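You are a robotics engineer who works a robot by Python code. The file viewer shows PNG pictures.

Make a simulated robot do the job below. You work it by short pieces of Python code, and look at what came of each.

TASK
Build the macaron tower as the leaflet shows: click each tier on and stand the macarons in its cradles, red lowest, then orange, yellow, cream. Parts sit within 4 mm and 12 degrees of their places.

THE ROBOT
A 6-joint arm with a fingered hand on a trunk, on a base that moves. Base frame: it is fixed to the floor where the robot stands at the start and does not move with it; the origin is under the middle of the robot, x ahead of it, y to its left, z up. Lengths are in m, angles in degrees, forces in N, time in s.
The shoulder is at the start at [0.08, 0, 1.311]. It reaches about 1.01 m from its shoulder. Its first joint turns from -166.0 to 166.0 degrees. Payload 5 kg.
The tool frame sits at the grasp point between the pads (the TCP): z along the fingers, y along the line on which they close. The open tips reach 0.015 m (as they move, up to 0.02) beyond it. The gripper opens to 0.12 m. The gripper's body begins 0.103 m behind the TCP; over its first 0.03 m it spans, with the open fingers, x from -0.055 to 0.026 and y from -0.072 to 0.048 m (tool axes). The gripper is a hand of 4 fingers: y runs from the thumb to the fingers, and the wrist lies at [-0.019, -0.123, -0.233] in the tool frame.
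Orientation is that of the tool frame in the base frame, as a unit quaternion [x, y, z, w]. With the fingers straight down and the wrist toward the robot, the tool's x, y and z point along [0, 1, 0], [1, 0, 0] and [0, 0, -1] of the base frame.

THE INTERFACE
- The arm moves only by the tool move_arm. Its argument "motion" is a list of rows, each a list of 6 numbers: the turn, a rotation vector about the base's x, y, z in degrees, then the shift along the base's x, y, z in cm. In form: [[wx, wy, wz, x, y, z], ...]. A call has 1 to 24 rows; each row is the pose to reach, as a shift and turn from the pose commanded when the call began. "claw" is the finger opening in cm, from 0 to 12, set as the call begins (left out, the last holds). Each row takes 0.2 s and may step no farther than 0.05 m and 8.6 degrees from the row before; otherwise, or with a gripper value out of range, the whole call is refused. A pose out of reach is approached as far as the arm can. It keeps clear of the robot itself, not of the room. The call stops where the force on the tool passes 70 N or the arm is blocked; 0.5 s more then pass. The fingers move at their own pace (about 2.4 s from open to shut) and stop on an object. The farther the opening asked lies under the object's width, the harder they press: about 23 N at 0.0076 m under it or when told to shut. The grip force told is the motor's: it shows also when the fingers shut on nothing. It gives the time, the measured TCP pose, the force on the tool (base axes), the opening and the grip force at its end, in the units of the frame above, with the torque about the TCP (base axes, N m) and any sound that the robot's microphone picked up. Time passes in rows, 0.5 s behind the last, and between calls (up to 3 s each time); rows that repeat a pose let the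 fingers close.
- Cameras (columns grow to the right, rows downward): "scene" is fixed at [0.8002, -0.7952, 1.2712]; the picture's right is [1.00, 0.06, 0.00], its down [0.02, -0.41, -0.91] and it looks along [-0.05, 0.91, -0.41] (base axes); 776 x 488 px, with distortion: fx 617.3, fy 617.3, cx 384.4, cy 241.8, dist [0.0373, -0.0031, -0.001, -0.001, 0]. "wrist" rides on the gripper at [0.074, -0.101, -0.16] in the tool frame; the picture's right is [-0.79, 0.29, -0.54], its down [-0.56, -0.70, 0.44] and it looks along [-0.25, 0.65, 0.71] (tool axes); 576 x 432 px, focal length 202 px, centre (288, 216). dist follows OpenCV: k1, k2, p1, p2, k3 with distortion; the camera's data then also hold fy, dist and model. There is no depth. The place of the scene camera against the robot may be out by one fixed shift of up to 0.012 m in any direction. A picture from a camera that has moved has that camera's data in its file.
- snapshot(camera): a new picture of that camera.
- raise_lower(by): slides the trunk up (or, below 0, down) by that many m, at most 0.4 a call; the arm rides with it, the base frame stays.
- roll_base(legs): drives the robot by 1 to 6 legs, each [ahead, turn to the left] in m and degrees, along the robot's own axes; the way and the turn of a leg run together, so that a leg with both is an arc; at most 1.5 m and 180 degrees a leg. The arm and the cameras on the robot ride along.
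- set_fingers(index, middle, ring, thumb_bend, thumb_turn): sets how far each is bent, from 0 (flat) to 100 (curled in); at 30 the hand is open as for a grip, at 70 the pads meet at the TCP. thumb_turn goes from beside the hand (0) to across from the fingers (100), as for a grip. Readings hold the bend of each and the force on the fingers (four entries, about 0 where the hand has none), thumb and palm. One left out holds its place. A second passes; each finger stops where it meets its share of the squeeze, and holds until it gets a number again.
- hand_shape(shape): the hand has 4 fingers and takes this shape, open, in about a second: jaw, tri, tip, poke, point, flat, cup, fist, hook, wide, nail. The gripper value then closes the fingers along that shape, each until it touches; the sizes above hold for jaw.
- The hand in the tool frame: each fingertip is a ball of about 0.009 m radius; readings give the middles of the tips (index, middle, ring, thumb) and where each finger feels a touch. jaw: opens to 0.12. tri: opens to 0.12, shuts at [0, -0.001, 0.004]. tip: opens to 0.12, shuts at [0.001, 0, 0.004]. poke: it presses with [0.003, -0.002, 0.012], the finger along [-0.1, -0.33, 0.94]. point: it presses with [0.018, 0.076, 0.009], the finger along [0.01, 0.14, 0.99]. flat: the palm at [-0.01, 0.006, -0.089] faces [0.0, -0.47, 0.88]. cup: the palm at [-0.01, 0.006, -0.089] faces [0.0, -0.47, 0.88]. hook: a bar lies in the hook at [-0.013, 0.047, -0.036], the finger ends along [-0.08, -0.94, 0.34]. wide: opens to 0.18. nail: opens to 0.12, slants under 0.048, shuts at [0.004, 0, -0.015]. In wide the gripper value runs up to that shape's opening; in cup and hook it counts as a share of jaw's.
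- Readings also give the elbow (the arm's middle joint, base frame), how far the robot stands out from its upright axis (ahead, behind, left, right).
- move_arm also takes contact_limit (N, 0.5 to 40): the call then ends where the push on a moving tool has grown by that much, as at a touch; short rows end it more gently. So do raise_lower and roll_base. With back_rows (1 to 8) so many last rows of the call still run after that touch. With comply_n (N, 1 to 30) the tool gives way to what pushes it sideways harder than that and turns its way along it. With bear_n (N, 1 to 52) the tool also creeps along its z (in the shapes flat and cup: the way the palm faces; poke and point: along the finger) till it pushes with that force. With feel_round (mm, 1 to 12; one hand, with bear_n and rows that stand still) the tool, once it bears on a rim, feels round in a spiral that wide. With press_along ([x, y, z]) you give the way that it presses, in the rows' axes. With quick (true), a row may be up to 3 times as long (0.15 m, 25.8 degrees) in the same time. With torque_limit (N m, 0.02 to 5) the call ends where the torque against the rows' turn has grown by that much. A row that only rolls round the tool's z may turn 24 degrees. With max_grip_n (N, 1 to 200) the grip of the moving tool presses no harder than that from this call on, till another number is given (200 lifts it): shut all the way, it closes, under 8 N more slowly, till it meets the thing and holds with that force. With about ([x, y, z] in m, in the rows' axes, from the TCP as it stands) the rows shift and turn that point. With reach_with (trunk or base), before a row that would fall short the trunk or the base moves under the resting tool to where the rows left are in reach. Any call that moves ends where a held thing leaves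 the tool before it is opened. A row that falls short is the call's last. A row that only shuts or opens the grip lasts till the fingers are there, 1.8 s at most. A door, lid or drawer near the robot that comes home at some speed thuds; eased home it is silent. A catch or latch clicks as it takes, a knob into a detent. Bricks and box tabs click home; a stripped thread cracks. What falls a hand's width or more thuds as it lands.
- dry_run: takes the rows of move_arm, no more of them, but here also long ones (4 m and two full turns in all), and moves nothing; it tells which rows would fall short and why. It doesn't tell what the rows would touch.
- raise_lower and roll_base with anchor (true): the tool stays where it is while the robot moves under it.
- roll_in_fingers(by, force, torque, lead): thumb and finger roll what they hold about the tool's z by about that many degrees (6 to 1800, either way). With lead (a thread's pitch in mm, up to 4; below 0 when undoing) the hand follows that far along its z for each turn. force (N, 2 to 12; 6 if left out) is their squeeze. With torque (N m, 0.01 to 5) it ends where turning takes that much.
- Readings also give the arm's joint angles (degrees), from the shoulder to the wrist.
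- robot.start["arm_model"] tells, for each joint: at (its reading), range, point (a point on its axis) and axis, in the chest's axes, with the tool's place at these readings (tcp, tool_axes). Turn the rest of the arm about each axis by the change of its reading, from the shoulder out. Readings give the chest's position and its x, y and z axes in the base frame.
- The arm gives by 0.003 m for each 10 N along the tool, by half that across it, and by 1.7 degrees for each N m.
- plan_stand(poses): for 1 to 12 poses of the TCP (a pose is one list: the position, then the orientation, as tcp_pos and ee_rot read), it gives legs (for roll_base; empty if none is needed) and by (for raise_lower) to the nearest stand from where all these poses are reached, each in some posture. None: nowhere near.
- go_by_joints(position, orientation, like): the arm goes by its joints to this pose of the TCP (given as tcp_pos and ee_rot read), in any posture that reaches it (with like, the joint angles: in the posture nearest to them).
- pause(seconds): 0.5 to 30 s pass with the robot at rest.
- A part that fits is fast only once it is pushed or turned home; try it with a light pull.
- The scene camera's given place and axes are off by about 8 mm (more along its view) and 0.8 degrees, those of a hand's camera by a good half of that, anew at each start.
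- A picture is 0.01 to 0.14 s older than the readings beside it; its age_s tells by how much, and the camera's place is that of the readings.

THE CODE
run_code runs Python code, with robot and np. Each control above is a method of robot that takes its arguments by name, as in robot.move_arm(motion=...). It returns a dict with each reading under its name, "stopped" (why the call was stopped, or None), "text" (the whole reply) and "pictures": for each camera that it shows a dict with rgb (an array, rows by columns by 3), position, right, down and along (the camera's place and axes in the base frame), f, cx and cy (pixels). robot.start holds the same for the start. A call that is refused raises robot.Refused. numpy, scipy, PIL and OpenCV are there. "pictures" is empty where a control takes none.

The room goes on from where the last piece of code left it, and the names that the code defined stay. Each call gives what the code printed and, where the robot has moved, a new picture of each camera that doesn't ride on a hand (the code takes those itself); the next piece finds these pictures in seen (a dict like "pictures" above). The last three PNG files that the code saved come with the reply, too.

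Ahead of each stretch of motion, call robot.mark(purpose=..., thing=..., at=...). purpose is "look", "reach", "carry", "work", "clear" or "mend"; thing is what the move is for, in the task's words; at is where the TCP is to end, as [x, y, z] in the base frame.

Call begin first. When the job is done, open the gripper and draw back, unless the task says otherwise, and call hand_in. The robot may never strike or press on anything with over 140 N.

Request:
begin()

```text
The code runs in /workdir/runs/start0.
time_s: 0.0
tcp_pos: [0.6532, -0.2893, 1.1091]
ee_rot: [0.707, 0.707, 0.0, 0.0]
force: [0.7, 0.1, -0.2]
torque: [-0.02, -0.01, 0.04]
gripper_width: 0.1198
gripper_force: 0.1
shape: jaw
bend: [30.0, 30.0, 30.0, 30.0, 97.0]
finger forces: [0.1, 0.1, 0.0, 0.0, 0.0, 0.1]
fingertips: [[0.0068, 0.0676, 0.0039], [-0.0144, 0.0697, 0.0049], [-0.0361, 0.0694, -0.0009], [-0.0002, -0.0691, 0.0018]]
joint angles: [34.4, 49.1, 0.0, 98.9, 21.9, -114.5, -19.2]
elbow: [0.3555, -0.1892, 1.0766]
trunk travel left (down, up): [-0.59, 0.25]
robot x, y, heading: [0.0005, 0.0024, -0.1]
stands out: [0.746, 0.296, 0.338, 0.359]
chest position: [0.0008, 0.0005, 1.3106]
chest axes: [[1.0, 0.0, -0.0001], [0.0, 1.0, 0.0001], [0.0001, -0.0001, 1.0]]
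at 0 s; pictures: scene
```

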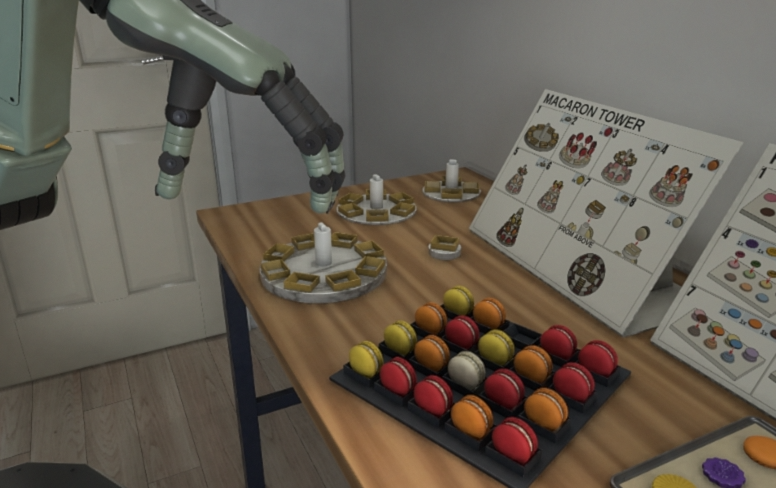

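```python
import numpy as np, cv2
from PIL import Image
print({k:(v if k not in('pictures',) else None) for k,v in robot.start.items() if k!='text'})
s=robot.snapshot(camera='scene'); w=robot.snapshot(camera='wrist')
print(s.keys())
S=s['pictures']['scene']; W=w['pictures']['wrist']
for p in (S,W): print({k:v for k,v in p.items() if k!='rgb'})
def crop(rgb,x0,y0,x1,y1,k,name):
    im=Image.fromarray(rgb).crop((x0,y0,x1,y1)).resize(((x1-x0)*k,(y1-y0)*k),Image.BICUBIC); im.save(name)
crop(S['rgb'],460,80,750,340,5,'leaf.png')
crop(S['rgb'],240,140,500,320,5,'tiers.png')
crop(W['rgb'],0,0,576,432,2,'w.png')
```

```text
{'stopped': None, 'time_s': 0.0, 'tcp_pos': [0.6532, -0.2893, 1.1091], 'ee_rot': [0.707, 0.707, 0.0, 0.0], 'force': [0.7, 0.1, -0.2], 'torque': [-0.02, -0.01, 0.04], 'gripper_width': 0.1198, 'gripper_force': 0.1, 'shape': 'jaw', 'bend': [30.0, 30.0, 30.0, 30.0, 97.0], 'finger forces': [0.1, 0.1, 0.0, 0.0, 0.0, 0.1], 'fingertips': [[0.0068, 0.0676, 0.0039], [-0.0144, 0.0697, 0.0049], [-0.0361, 0.0694, -0.0009], [-0.0002, -0.0691, 0.0018]], 'joint angles': [34.4, 49.1, 0.0, 98.9, 21.9, -114.5, -19.2], 'elbow': [0.3555, -0.1892, 1.0766], 'trunk travel left (down, up)': [-0.59, 0.25], 'robot x, y, heading': [0.0005, 0.0024, -0.1], 'stands out': [0.746, 0.296, 0.338, 0.359], 'chest position': [0.0008, 0.0005, 1.3106], 'chest axes': [[1.0, 0.0, -0.0001], [0.0, 1.0, 0.0001], [0.0001, -0.0001, 1.0]], 'pictures': None, 'arm_model': {'at': [34.38, 49.14, 0.0, 98.88, 21.9, -114.48, -19.19], 'range': [[-164.0, 164.0], [-66.0, 124.0], [0.0, 0.0], [2.0, 147.0], [-164.0, 164.0], [-115.0, 115.0], [-172.0, 172.0]], 'point': [[0.0799, 0.0002, 0.1051], [0.0799, 0.0002, 0.0001], [0.1561, -0.052, -0.0798], [0.3549, -0.188, -0.2369], [0.4296, -0.2391, -0.1652], [0.5306, -0.3082,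 0.0309], [0.5727, -0.3082, -0.025]], 'axis': [[0.0001, -0.0001, -1.0], [-0.5647, -0.8253, 0.0], [0.0, 0.0, 0.0], [-0.5647, -0.8253, 0.0], [0.437, -0.2989, 0.8483], [-0.2627, -0.9444, -0.1975], [0.6018, -0.0004, -0.7986]], 'slides': [False, False, False, False, False, False, False], 'tcp': [0.6535, -0.2888, -0.2021], 'tool_axes': [[0.0002, 1.0, -0.0003], [1.0, -0.0002, 0.0], [0.0, -0.0003, -1.0]]}}
dict_keys(['stopped', 'text', 'taken', 'pictures'])
{'position': array([ 0.8002, -0.7952,  1.2712]), 'right': array([0.9984, 0.0564, 0.    ]), 'down': array([ 0.0229, -0.406 , -0.9136]), 'along': array([-0.0515,  0.9121, -0.4067]), 'f': 617.3, 'cx': 384.4, 'cy': 241.8, 'fy': 617.3, 'dist': array([ 0.0373, -0.0031, -0.001 , -0.001 ,  0.    ]), 'model': 'radial', 'age_s': 0.022}
{'position': array([ 0.5532, -0.2143,  1.2682]), 'right': array([ 0.2868, -0.7892,  0.5429]), 'down': array([-0.7004, -0.5595, -0.4432]), 'along': array([ 0.6535, -0.2532, -0.7133]), 'f': 202.5, 'cx': 288.0, 'cy': 216.0, 'age_s': 0.045}
at 0 s; pictures: leaf.png, tiers.png, w.png
```

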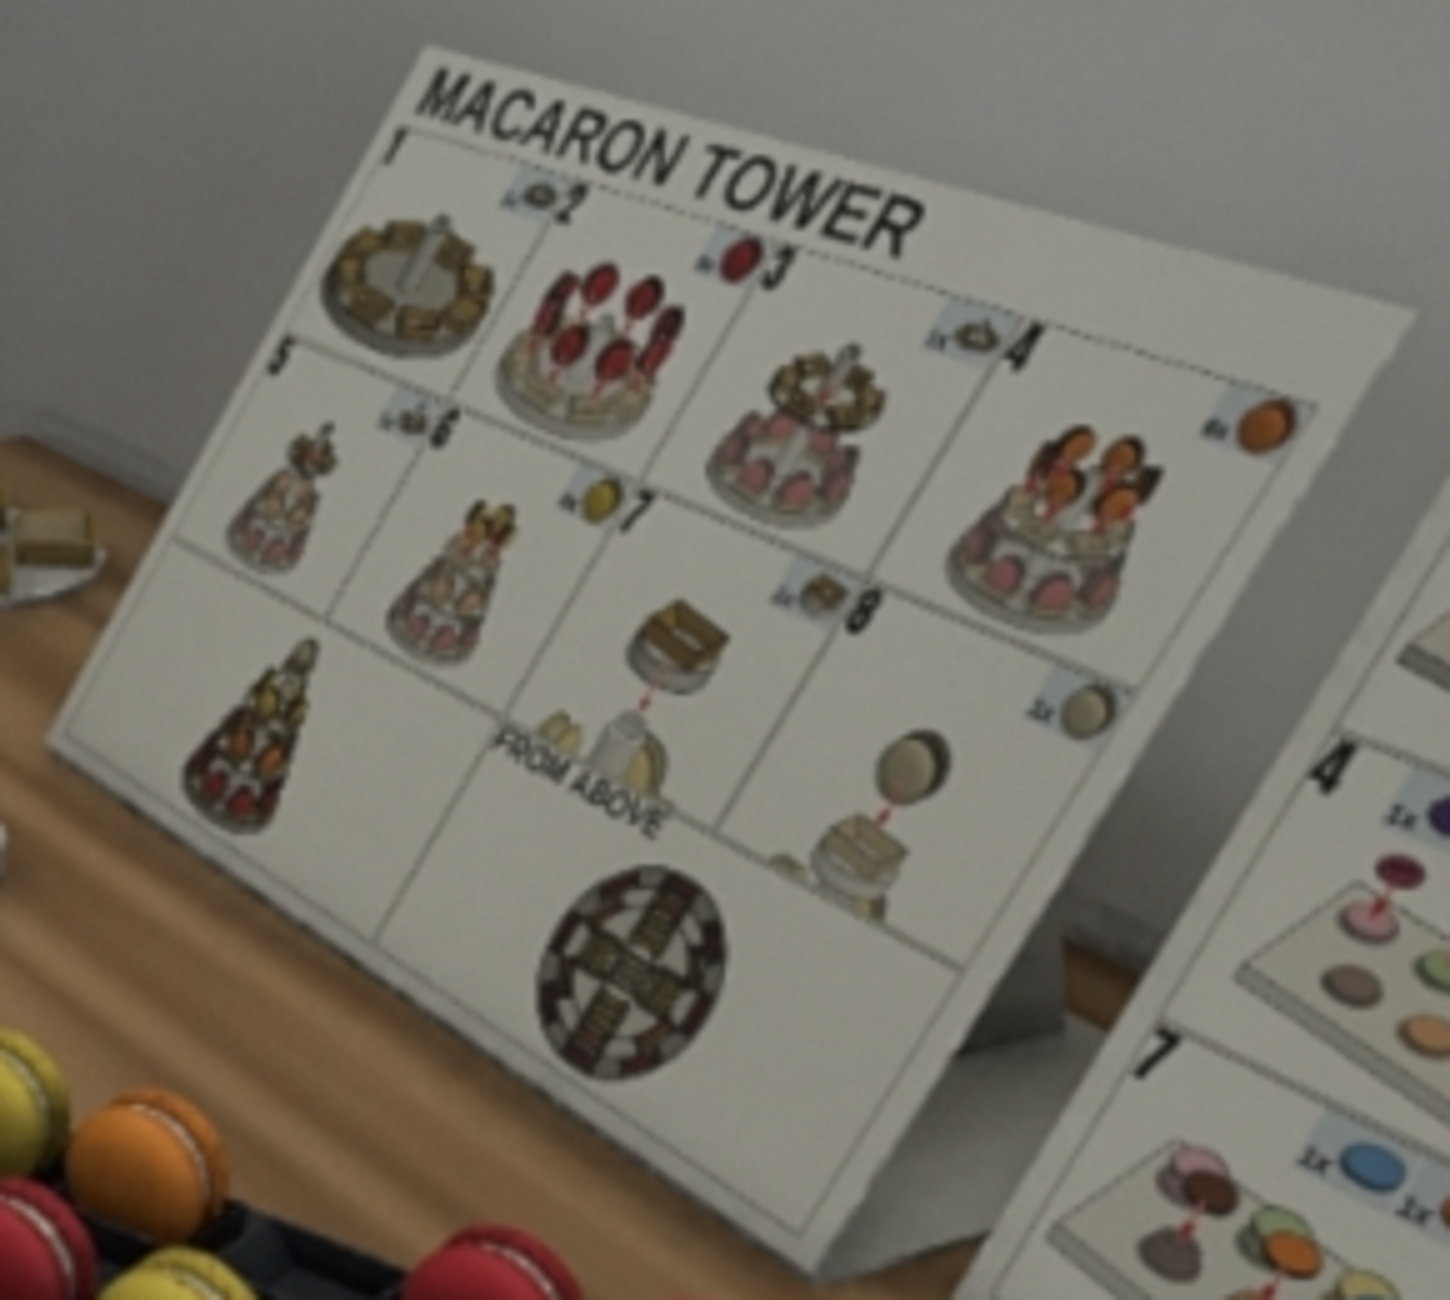

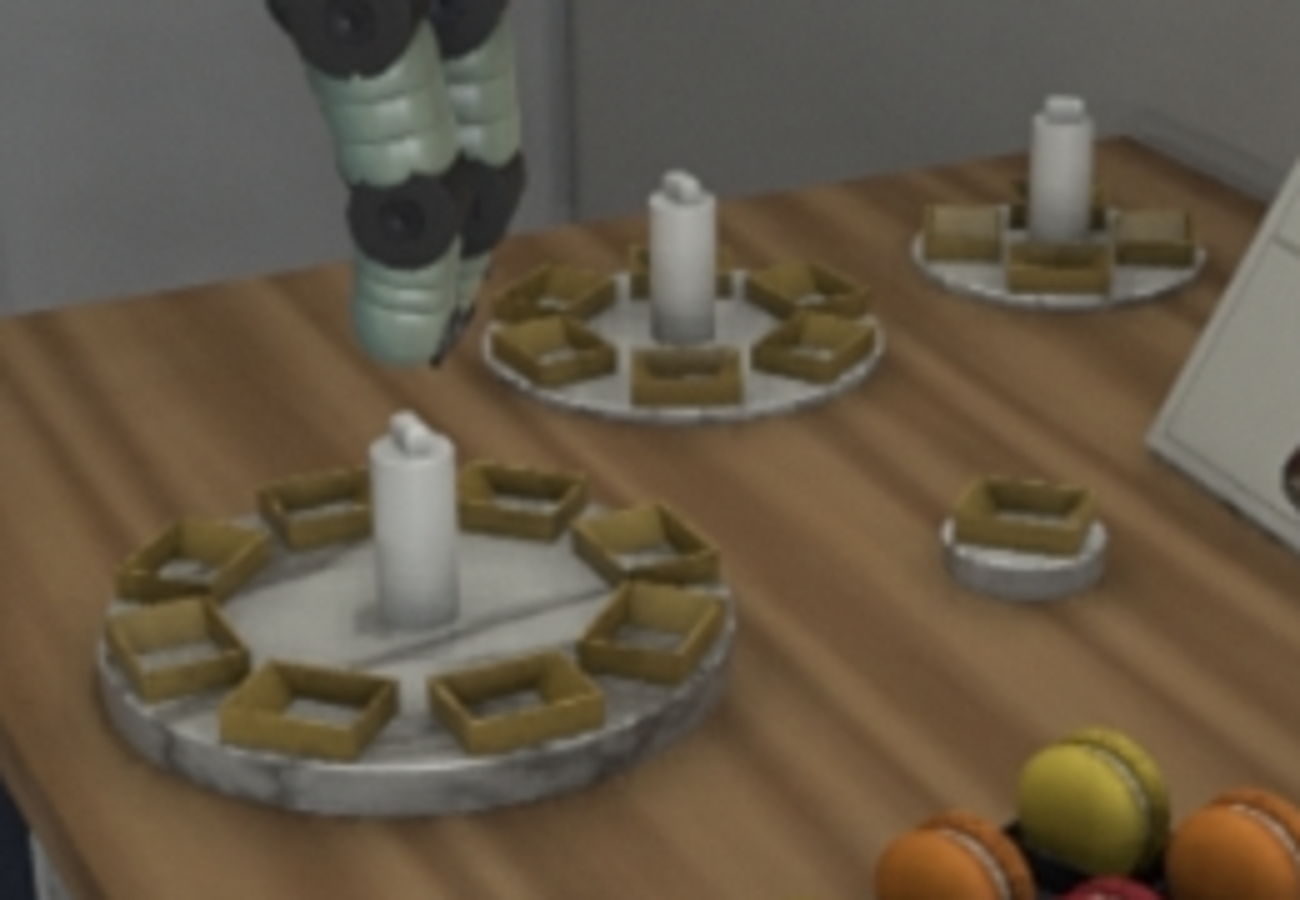

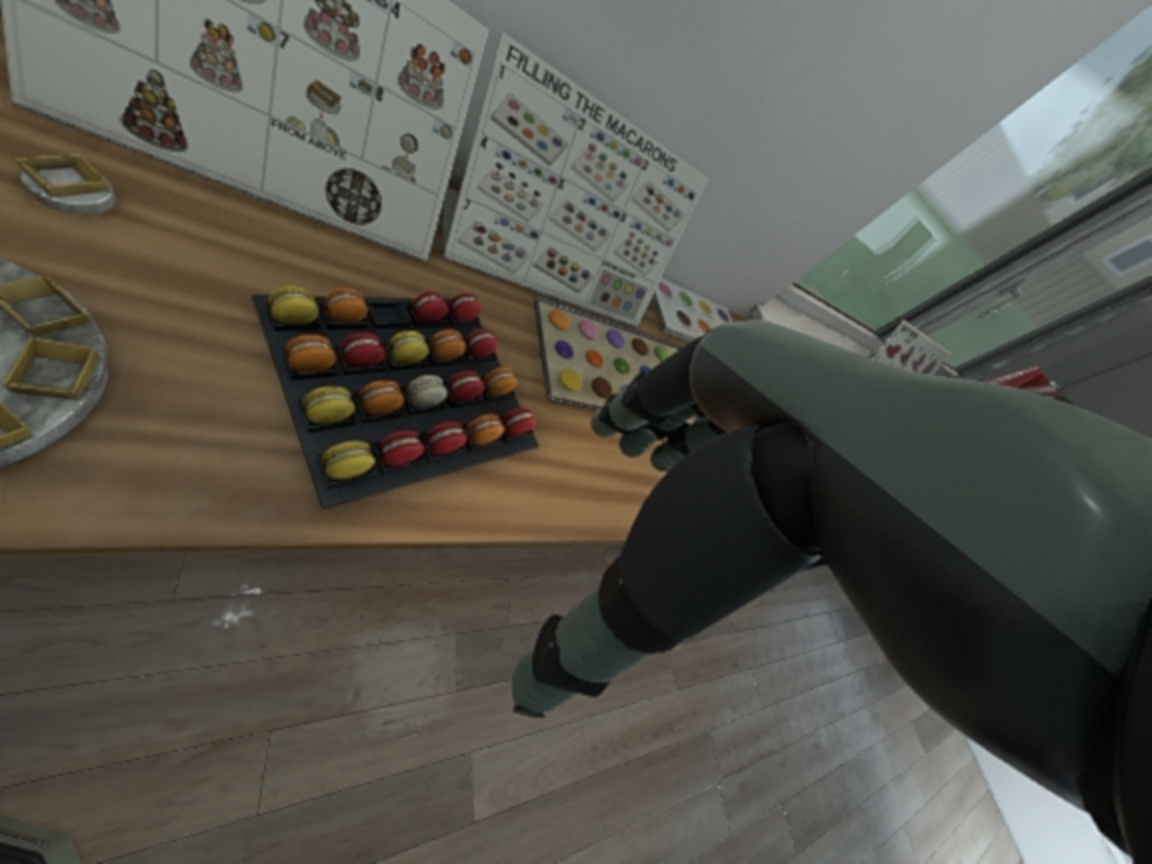

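```python
from PIL import ImageDraw
from scipy.spatial.transform import Rotation as Rot
from scipy.optimize import least_squares
def cropg(rgb,x0,y0,x1,y1,k,name,step=10,pts=None,gam=1.0,lines=None):
    a=rgb
    if gam!=1.0: a=(255*(rgb/255.)**gam).astype(np.uint8)
    im=Image.fromarray(a).crop((x0,y0,x1,y1)).resize(((x1-x0)*k,(y1-y0)*k),Image.BICUBIC)
    d=ImageDraw.Draw(im)
    if step:
        for x in range((x0//step+1)*step,x1,step):
            X=(x-x0+0.5)*k; d.line([X,0,X,8],fill=(0,255,255)); d.text((X+2,8),str(x),fill=(0,255,255))
        for y in range((y0//step+1)*step,y1,step):
            Y=(y-y0+0.5)*k; d.line([0,Y,8,Y],fill=(0,255,255)); d.text((10,Y-5),str(y),fill=(0,255,255))
    if pts is not None:
        for p in pts:
            X=(p[0]-x0+0.5)*k;Y=(p[1]-y0+0.5)*k
            d.line([X-4,Y,X+4,Y],fill=(0,255,0)); d.line([X,Y-4,X,Y+4],fill=(0,255,0))
    if lines is not None:
        for L in lines:
            d.line([((p[0]-x0+0.5)*k,(p[1]-y0+0.5)*k) for p in L],fill=(0,255,255))
    im.save(name)
cropg(S['rgb'],320,275,640,488,5,'tray_s.png',step=20,gam=0.7)
cropg(W['rgb'],115,135,285,265,9,'tray_w.png',gam=0.7)
cropg(W['rgb'],0,0,250,250,5,'base_w.png',step=20,gam=0.8)
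```

```text
at 0 s; pictures: tray_s.png, tray_w.png, base_w.png
```

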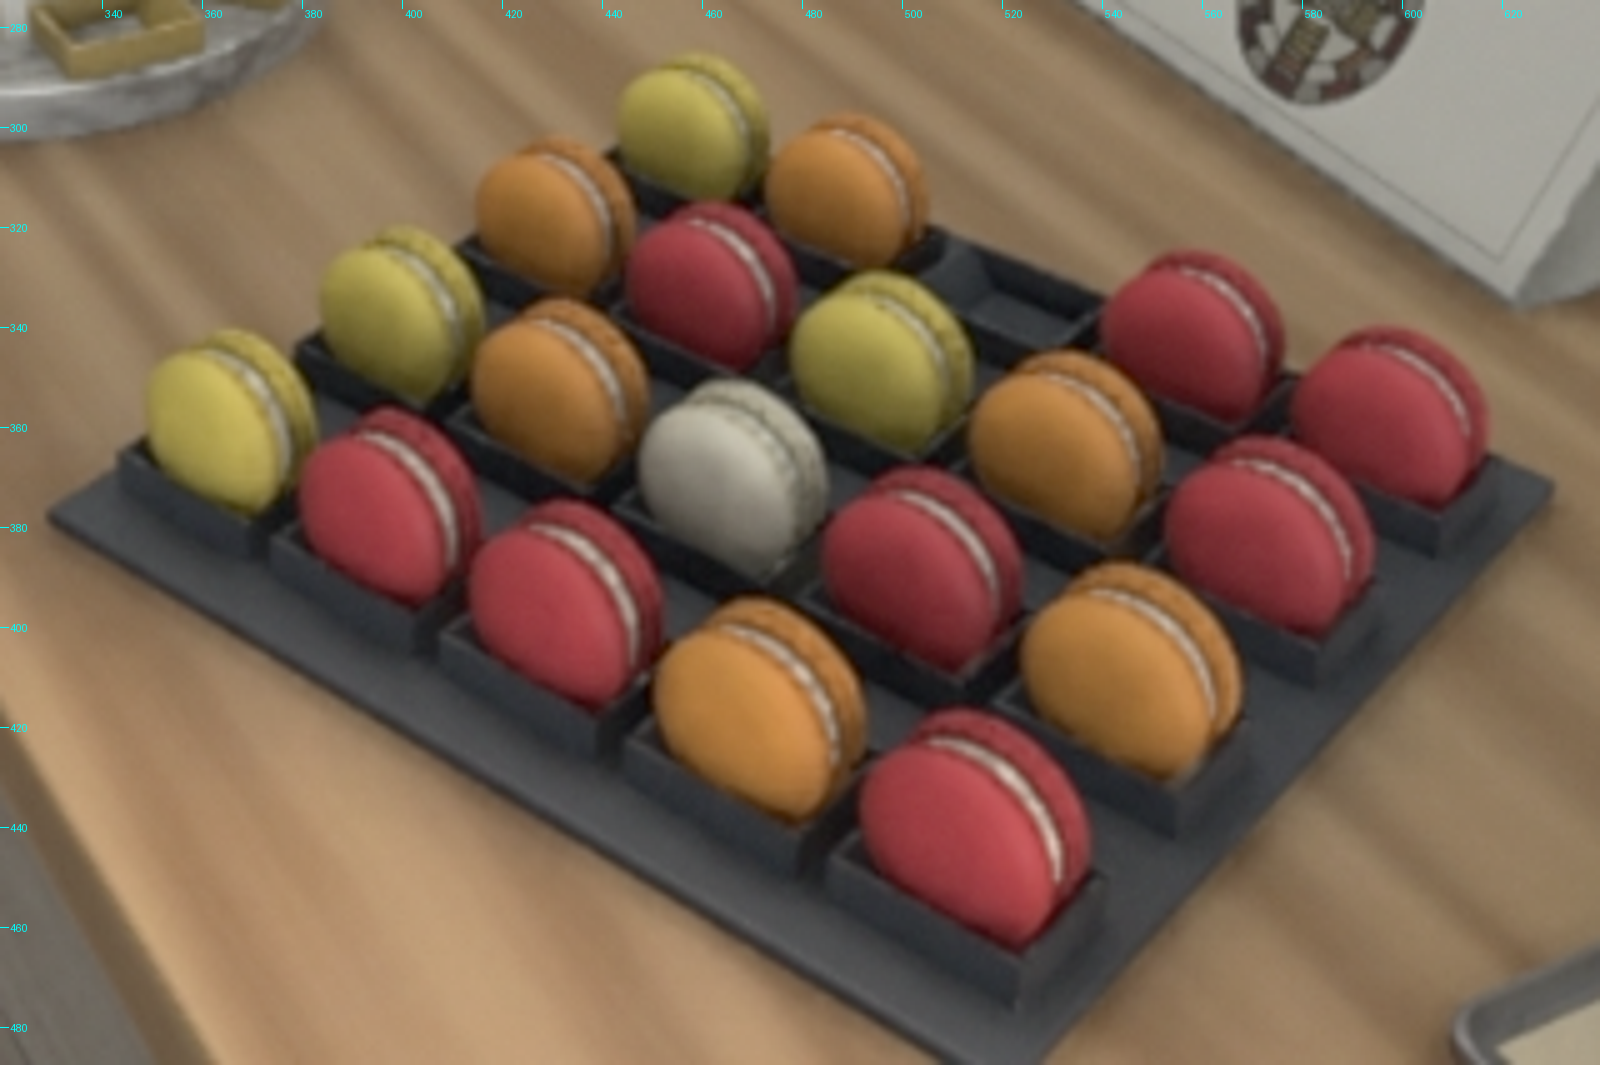

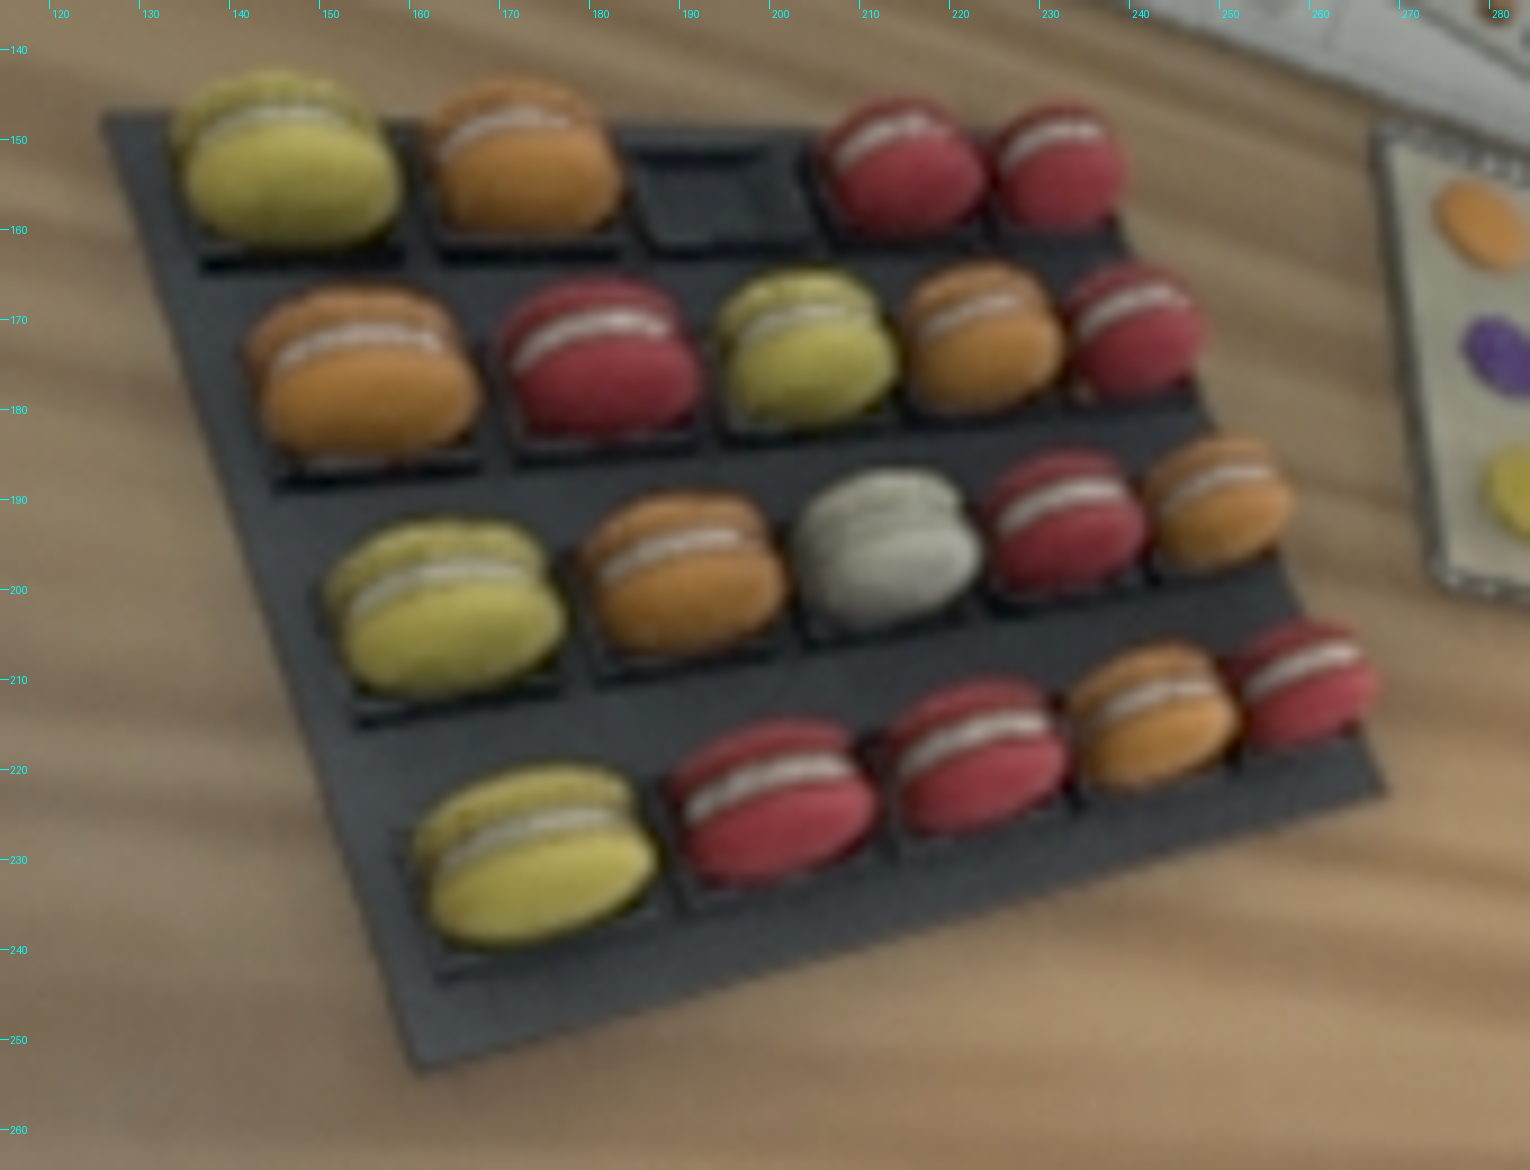

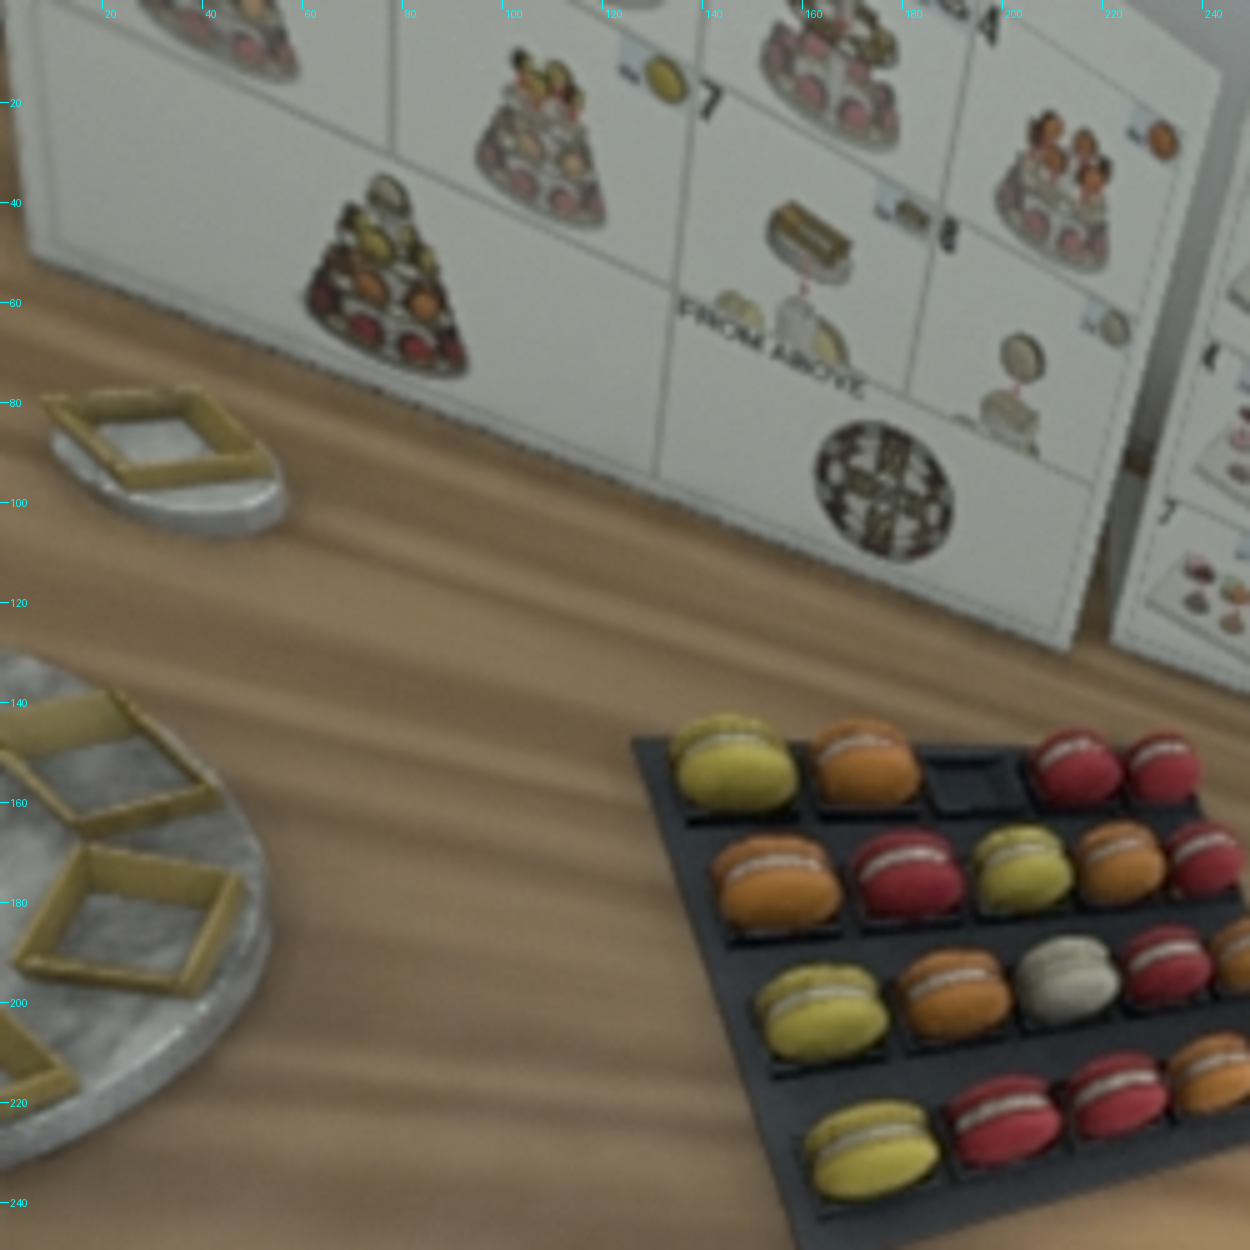

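```python
def cam_R(c): return np.array([c['right'],c['down'],c['along']],float)
def ortho(R):
    U,_,Vt=np.linalg.svd(R); return U@Vt
def proj(c,P):
    P=np.atleast_2d(np.array(P,float)); q=(P-np.array(c['position']))@cam_R(c).T
    x=q[:,0]/q[:,2]; y=q[:,1]/q[:,2]
    if 'dist' in c and c['dist'] is not None:
        k1,k2,p1,p2,k3=c['dist']; r2=x*x+y*y; f=1+k1*r2+k2*r2*r2+k3*r2**3
        x,y=x*f+2*p1*x*y+p2*(r2+2*x*x), y*f+p1*(r2+2*y*y)+2*p2*x*y
    return np.c_[c['f']*x+c['cx']-0.5,c['f']*y+c['cy']-0.5]
def ray(c,uv):
    x=(uv[0]+0.5-c['cx'])/c['f']; y=(uv[1]+0.5-c['cy'])/c['f']
    if 'dist' in c and c['dist'] is not None:
        x,y=cv2.undistortPoints(np.array([[[x,y]]],float),np.eye(3),np.array(c['dist'],float))[0,0]
    d=np.array([x,y,1.])@cam_R(c); return np.array(c['position'],float),d/np.linalg.norm(d)
def onz(c,uv,z):
    o,d=ray(c,uv); return o+d*(z-o[2])/d[2]
def tri(obs):
    A=np.zeros((3,3));b=np.zeros(3);rs=[ray(c,uv) for c,uv in obs]
    for o,d in rs:
        M=np.eye(3)-np.outer(d,d);A+=M;b+=M@o
    P=np.linalg.solve(A,b); return P,[np.linalg.norm(np.cross(P-o,d)) for o,d in rs]
def px(X,Y,x0,y0,k): return (X/k+x0-0.5,Y/k+y0-0.5)
np.set_printoptions(precision=4,suppress=True,linewidth=160)
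# rows: r0 nearest robot; col 0 is +y end
sc={(0,0):(232,425),(0,1):(391,510),(0,2):(566,608),(0,3):(760,712),(0,4):(975,832),
(1,0):(403,318),(1,1):(561,396),(1,2):(734,482),(1,3):(922,572),(1,4):(1133,675),
(2,0):(556,222),(2,1):(713,292),(2,2):(882,365),(2,3):(1067,450),(2,4):(1270,542),
(3,0):(694,135),(3,1):(848,200),(3,3):(1194,342),(3,4):(1390,422)}
wc={(0,0):(535,855),(0,1):(772,803),(0,2):(977,758),(0,3):(1153,717),(0,4):(1306,684),
(1,0):(446,608),(1,1):(684,576),(1,2):(888,549),(1,3):(1065,525),(1,4):(1220,503),
(2,0):(363,376),(2,1):(600,360),(2,2):(805,348),(2,3):(983,338),(2,4):(1137,330),
(3,0):(287,162),(3,1):(523,162),(3,3):(902,168),(3,4):(1062,168)}
M0={}
for k in sc:
    P,e=tri([(S,px(*sc[k],320,275,5)),(W,px(*wc[k],115,135,9))]); M0[k]=P; print(k,P,np.round(e,4))
for a,b in [((48,515),(418,1075)),((1553,485),None)]:
    if b: print(tri([(S,px(*a,320,275,5)),(W,px(*b,115,135,9))]))
print('leaflet corners',tri([(S,px(820,1278,460,80,5)),(W,px(1072,650,0,0,5))]),tri([(S,px(48,745,460,80,5)),(W,px(30,255,0,0,5))]),tri([(S,px(1418,312,460,80,5)),(W,px(1222,72,0,0,5))]))
```

```text
(0, 0) [ 0.7418 -0.1504  0.8214] [0.0007 0.0007]
(0, 1) [ 0.7833 -0.1852  0.8232] [0.0011 0.0011]
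(0, 2) [ 0.825  -0.2204  0.8244] [0.0019 0.0019]
(0, 3) [ 0.8668 -0.2547  0.826 ] [0.0025 0.0025]
(0, 4) [ 0.9083 -0.2893  0.8266] [0.003 0.003]
(1, 0) [ 0.7834 -0.0981  0.821 ] [0.0012 0.0012]
(1, 1) [ 0.825  -0.1332  0.8224] [0.0017 0.0017]
(1, 2) [ 0.8667 -0.1682  0.8235] [0.0022 0.0022]
(1, 3) [ 0.9077 -0.2029  0.8255] [0.0025 0.0025]
(1, 4) [ 0.9497 -0.2372  0.8264] [0.0029 0.0029]
(2, 0) [ 0.8249 -0.0459  0.8209] [0.0017 0.0017]
(2, 1) [ 0.867  -0.0807  0.8222] [0.0023 0.0023]
(2, 2) [ 0.9082 -0.116   0.8243] [0.0026 0.0026]
(2, 3) [ 0.9497 -0.1508  0.825 ] [0.0032 0.0032]
(2, 4) [ 0.9912 -0.1849  0.8252] [0.0034 0.0034]
(3, 0) [0.866  0.0053 0.8212] [0.0017 0.0017]
(3, 1) [ 0.9081 -0.0296  0.822 ] [0.0025 0.0025]
(3, 3) [ 0.9906 -0.0989  0.8236] [0.0028 0.0028]
(3, 4) [ 1.0317 -0.1343  0.8257] [0.0035 0.0035]
(array([ 0.6948, -0.1588,  0.7977]), [np.float64(0.00040752741162195676), np.float64(0.0004075274116218593)])
leaflet corners (array([ 1.0934, -0.0415,  0.8034]), [np.float64(0.003141907163658295), np.float64(0.003141907163658402)]) (array([0.9049, 0.3404, 0.7964]), [np.float64(0.00046190420471419716), np.float64(0.000461904204714157)]) (array([1.2273, 0.0333, 1.0605]), [np.float64(0.004160754525896204), np.float64(0.004160754525895735)])
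at 0 s; pictures: none, as the robot has not moved
```

```python
zt=0.795
for n,uv in dict(corner=(198,211),edge=(368,487),back=(465,167),leg=(249,487)).items(): print(n,onz(S,uv,zt))
print('W edge',onz(W,(2,274),zt),onz(W,(300,270),zt))
t=lambda X,Y: px(X,Y,240,140,5)
print('base L,R',onz(S,t(98,655),zt+0.015),onz(S,t(737,620),zt+0.015),'post foot',onz(S,t(417,615),zt+0.015))
print('t2 L,R',onz(S,t(480,345),zt+0.005),onz(S,t(886,338),zt+0.005))
print('t3 L,R',onz(S,t(910,255),zt+0.005),onz(S,t(1207,255),zt+0.005))
print('cap L,R',onz(S,t(941,535),zt+0.012),onz(S,t(1108,538),zt+0.012))
cropg(S['rgb'],250,210,400,310,10,'base_s.png',gam=0.8)
cropg(S['rgb'],325,150,495,270,9,'tiers_s.png',gam=0.8)
cropg(S['rgb'],0,0,400,260,4,'hand_s.png',step=20,gam=0.7)
```

```text
corner [0.3374 0.408  0.795 ]
edge [ 0.7582 -0.3307  0.795 ]
back [0.9234 0.7579 0.795 ]
leg [ 0.6397 -0.3367  0.795 ]
W edge [ 0.567  -0.0088  0.795 ] [ 0.8391 -0.4823  0.795 ]
base L,R [0.542  0.1085 0.81  ] [0.7521 0.1468 0.81  ] post foot [0.643  0.1445 0.81  ]
t2 L,R [0.6279 0.4272 0.8   ] [0.8006 0.4454 0.8   ]
t3 L,R [0.8107 0.5534 0.8   ] [0.9471 0.5608 0.8   ]
cap L,R [0.8221 0.2272 0.807 ] [0.8824 0.2279 0.807 ]
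at 0 s; pictures: base_s.png, tiers_s.png, hand_s.png
```

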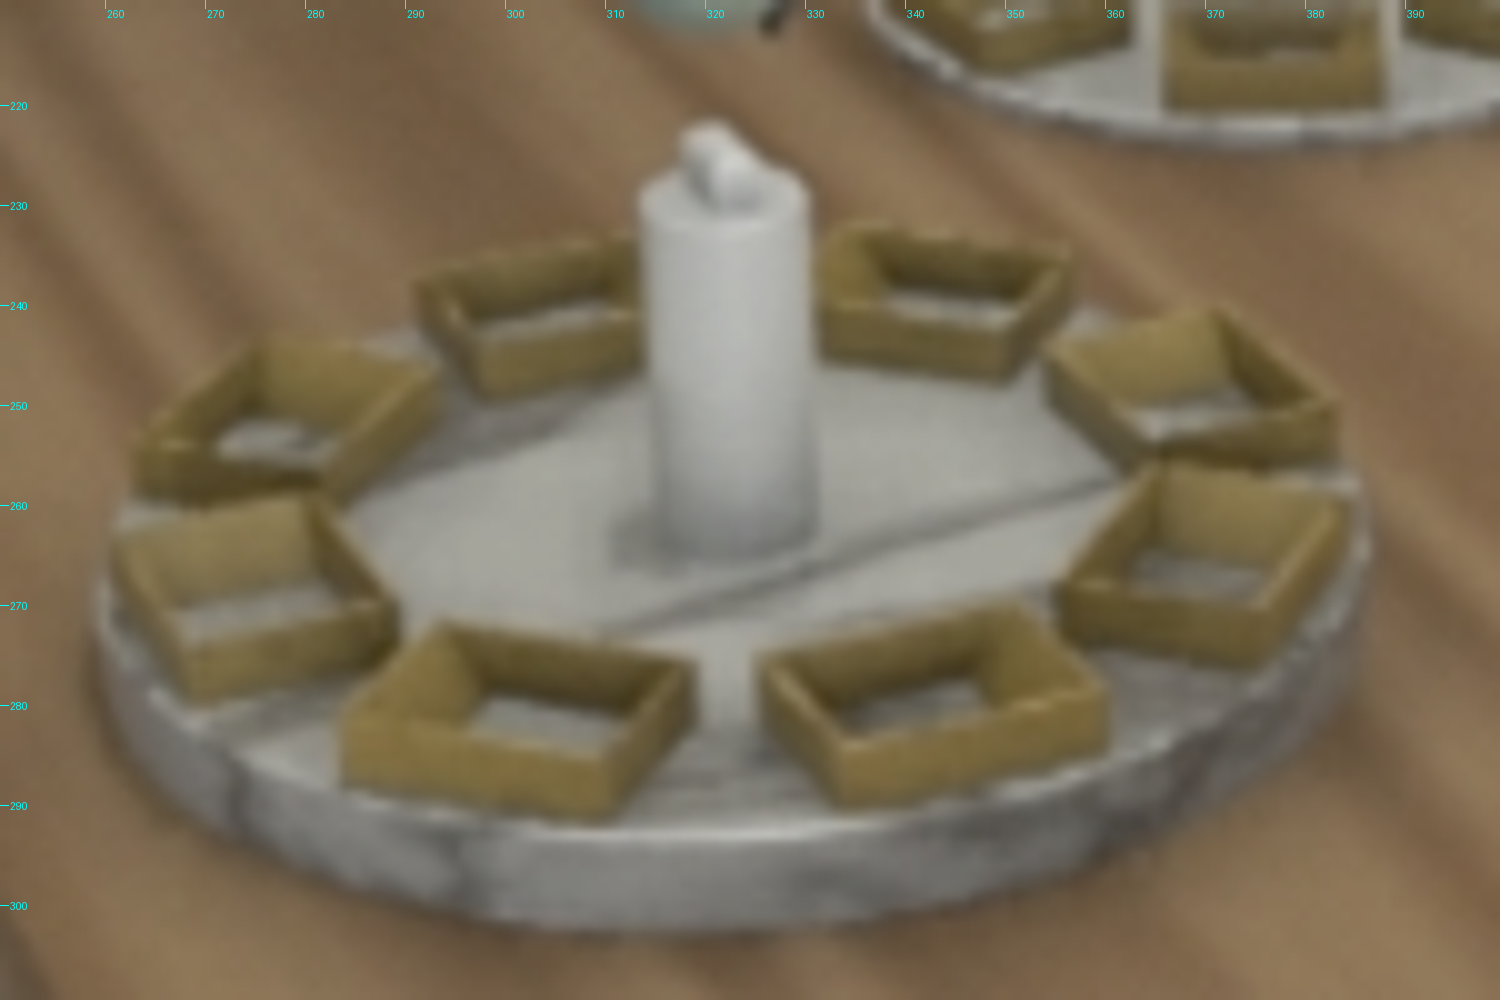

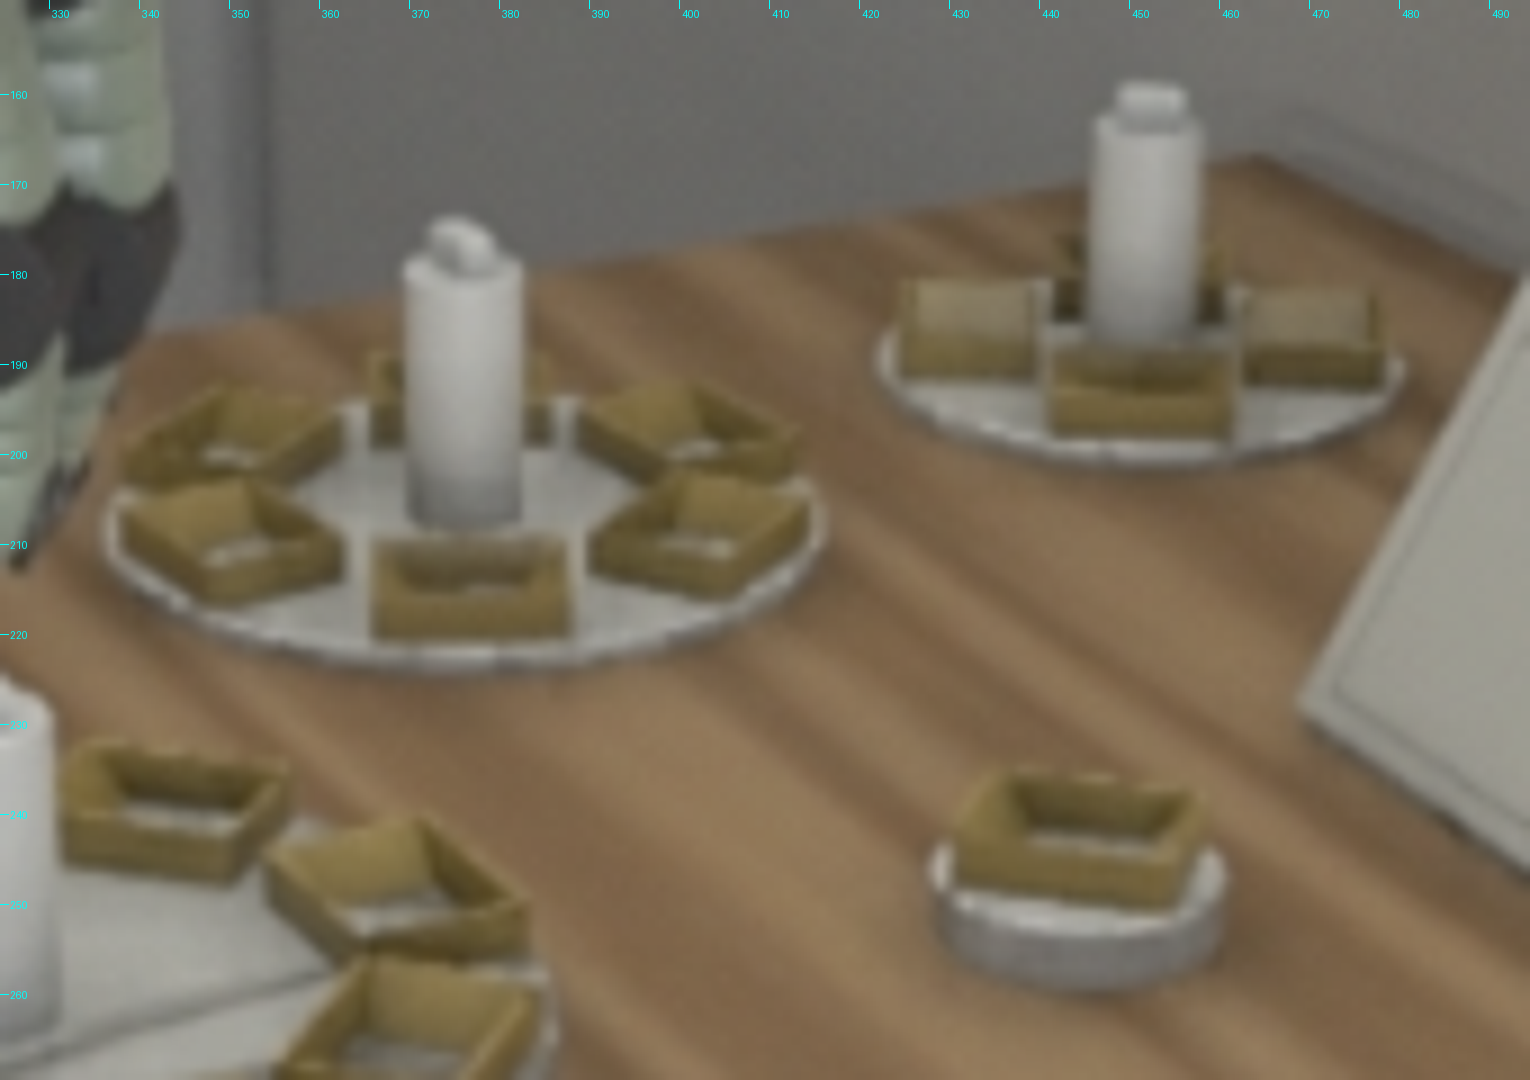

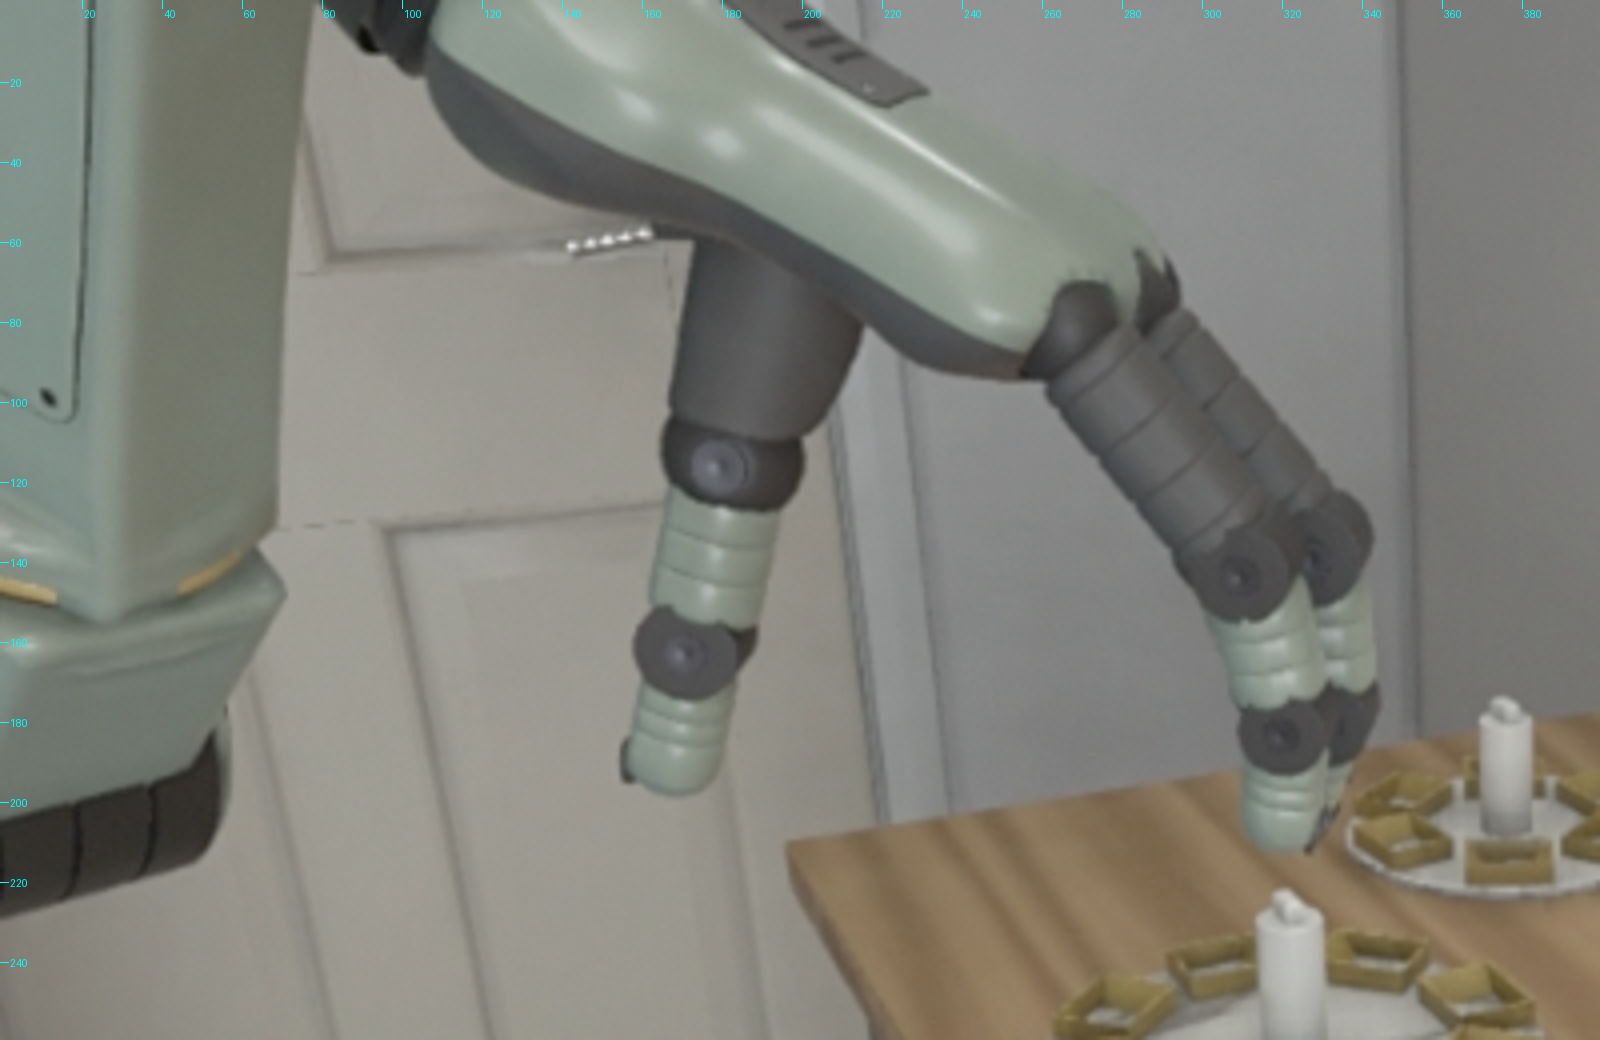

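```python
AM=robot.start['arm_model']
JI=[0,1,3,4,5,6]
q0=np.array(AM['at']);RNG=np.array(AM['range']);PT=np.array(AM['point']);AX=np.array(AM['axis'])
R0=ortho(np.array(AM['tool_axes']).T); T0=np.array(AM['tcp'])
def rotm(a,ang):
    return cv2.Rodrigues(np.array(a,float)/np.linalg.norm(a)*ang)[0]
def fk(q,full=False):
    R=np.eye(3);p=np.zeros(3);pts=[];axs=[]
    for i in JI:
        pts.append(R@PT[i]+p);axs.append(R@AX[i])
        Ri=rotm(AX[i],np.radians(q[i]-q0[i])); p=R@(PT[i]-Ri@PT[i])+p; R=R@Ri
    if full: return R@T0+p,R@R0,np.array(pts),np.array(axs)
    return R@T0+p,R@R0
def ik_local(p,R,q,it=60):
    q=np.array(q,float)
    for _ in range(it):
        P,Rr,pts,axs=fk(q,True)
        e=np.r_[p-P,0.3*cv2.Rodrigues(R@Rr.T)[0].ravel()]
        if np.linalg.norm(e)<1e-4: break
        J=np.array([np.r_[np.cross(a,P-x),0.3*a] for x,a in zip(pts,axs)]).T
        dq=np.degrees(J.T@np.linalg.solve(J@J.T+1e-4*np.eye(6),e)); m=np.abs(dq).max()
        if m>15: dq*=15/m
        q[JI]+=dq; q=np.clip(q,RNG[:,0],RNG[:,1])
    return q,np.linalg.norm(e)
def Rz(d): return Rot.from_euler('z',d,degrees=True).as_matrix()
def Rtool(yaw,tx=0,ty=0):
    # tool y along heading yaw, z down; then tilt about tool x, tool y
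    R=Rz(yaw)@np.array([[0,1,0],[1,0,0],[0,0,-1.]]).T
    return R@Rot.from_euler('y',ty,degrees=True).as_matrix()@Rot.from_euler('x',tx,degrees=True).as_matrix()
def ik(p,R,stand,q=None):
    x,y,h,z=stand; B=Rz(h)
    pl=B.T@(np.array(p)-[x,y,z]); Rl=B.T@R
    if q is None: q=[-np.degrees(np.arctan2(pl[1],pl[0]-0.08)),50,0,60,0,-60,0]
    q,e=ik_local(pl,Rl,q); pts=fk(q,True)[2]@B.T+[x,y,z]
    return q,e,pts
print(ik([0.6532,-0.2893,1.1091],Rtool(0),(0,0,0,1.3106)))
for z in (0.1,0.2,0.3): print('base corner?',onz(S,(135,487),z),onz(S,(85,465),z),onz(S,(28,464),z),onz(W,(36,419),z))
# base cradle top outer corners, from base_s.png
def cradle_pts(cx,cy,r,th,a,b,z):
    u=np.array([np.cos(th),np.sin(th)]);v=np.array([-u[1],u[0]]);c=np.array([cx,cy])+r*u
    return np.array([np.r_[c+su*b*u+sv*a*v,z] for su,sv in((1,-1),(1,1),(-1,1),(-1,-1))])
obs=[(345,716),(612,752),(694,662),(445,622),(845,752),(1110,688),(1015,600),(757,657),(1262,612),(1348,505),(1160,462),(1058,585),(1340,402),(1215,310),(1045,345),(1142,445),(1075,250),(845,224),(1008,322),(415,280),(480,342),(262,342),(440,368),(135,450),(112,528),(197,652),(400,605),(312,492)]
obs=np.array([px(*o,250,210,10) for o in obs])
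def ring(x,n,z): return np.vstack([cradle_pts(x[0],x[1],x[2],x[3]+k*2*np.pi/n,x[4],x[5],z) for k in range(n)])
def res(x):
    uv=proj(S,ring(x,8,zt+0.03)); d=obs[:,None]-uv[None]; i=np.linalg.norm(d,axis=2).argmin(1); return d[np.arange(len(obs)),i].ravel()
best=min((least_squares(res,[0.646,0.135,0.082,np.radians(a),0.022,0.017],loss='soft_l1') for a in range(0,45,5)),key=lambda r:r.cost)
print(best.x,np.degrees(best.x[3]),np.std(best.fun))
```

```text
(array([  34.4488,   49.2133,    0.    ,   98.8544,   21.9725, -114.5458,  -19.1964]), np.float64(2.0404929517235703e-05), array([[ 0.0799,  0.0002,  1.4157],
       [ 0.0799,  0.0002,  1.3107],
       [ 0.3549, -0.1885,  1.0741],
       [ 0.4295, -0.2397,  1.1459],
       [ 0.5303, -0.3088,  1.3421],
       [ 0.5724, -0.3088,  1.2862]]))
base corner? [0.1276 0.3198 0.1   ] [-0.0299  0.3856  0.1   ] [-0.1754  0.3832  0.1   ] [ 0.2941 -0.1093  0.1   ]
base corner? [0.185  0.2246 0.2   ] [0.0409 0.2848 0.2   ] [-0.0921  0.2826  0.2   ] [ 0.3163 -0.1183  0.2   ]
base corner? [0.2425 0.1294 0.3   ] [0.1118 0.1839 0.3   ] [-0.0088  0.182   0.3   ] [ 0.3384 -0.1273  0.3   ]
[0.6452 0.1376 0.0838 0.5219 0.0225 0.0172] 29.90010118331026 0.42366692238067516
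at 0 s; pictures: none, as the robot has not moved
```

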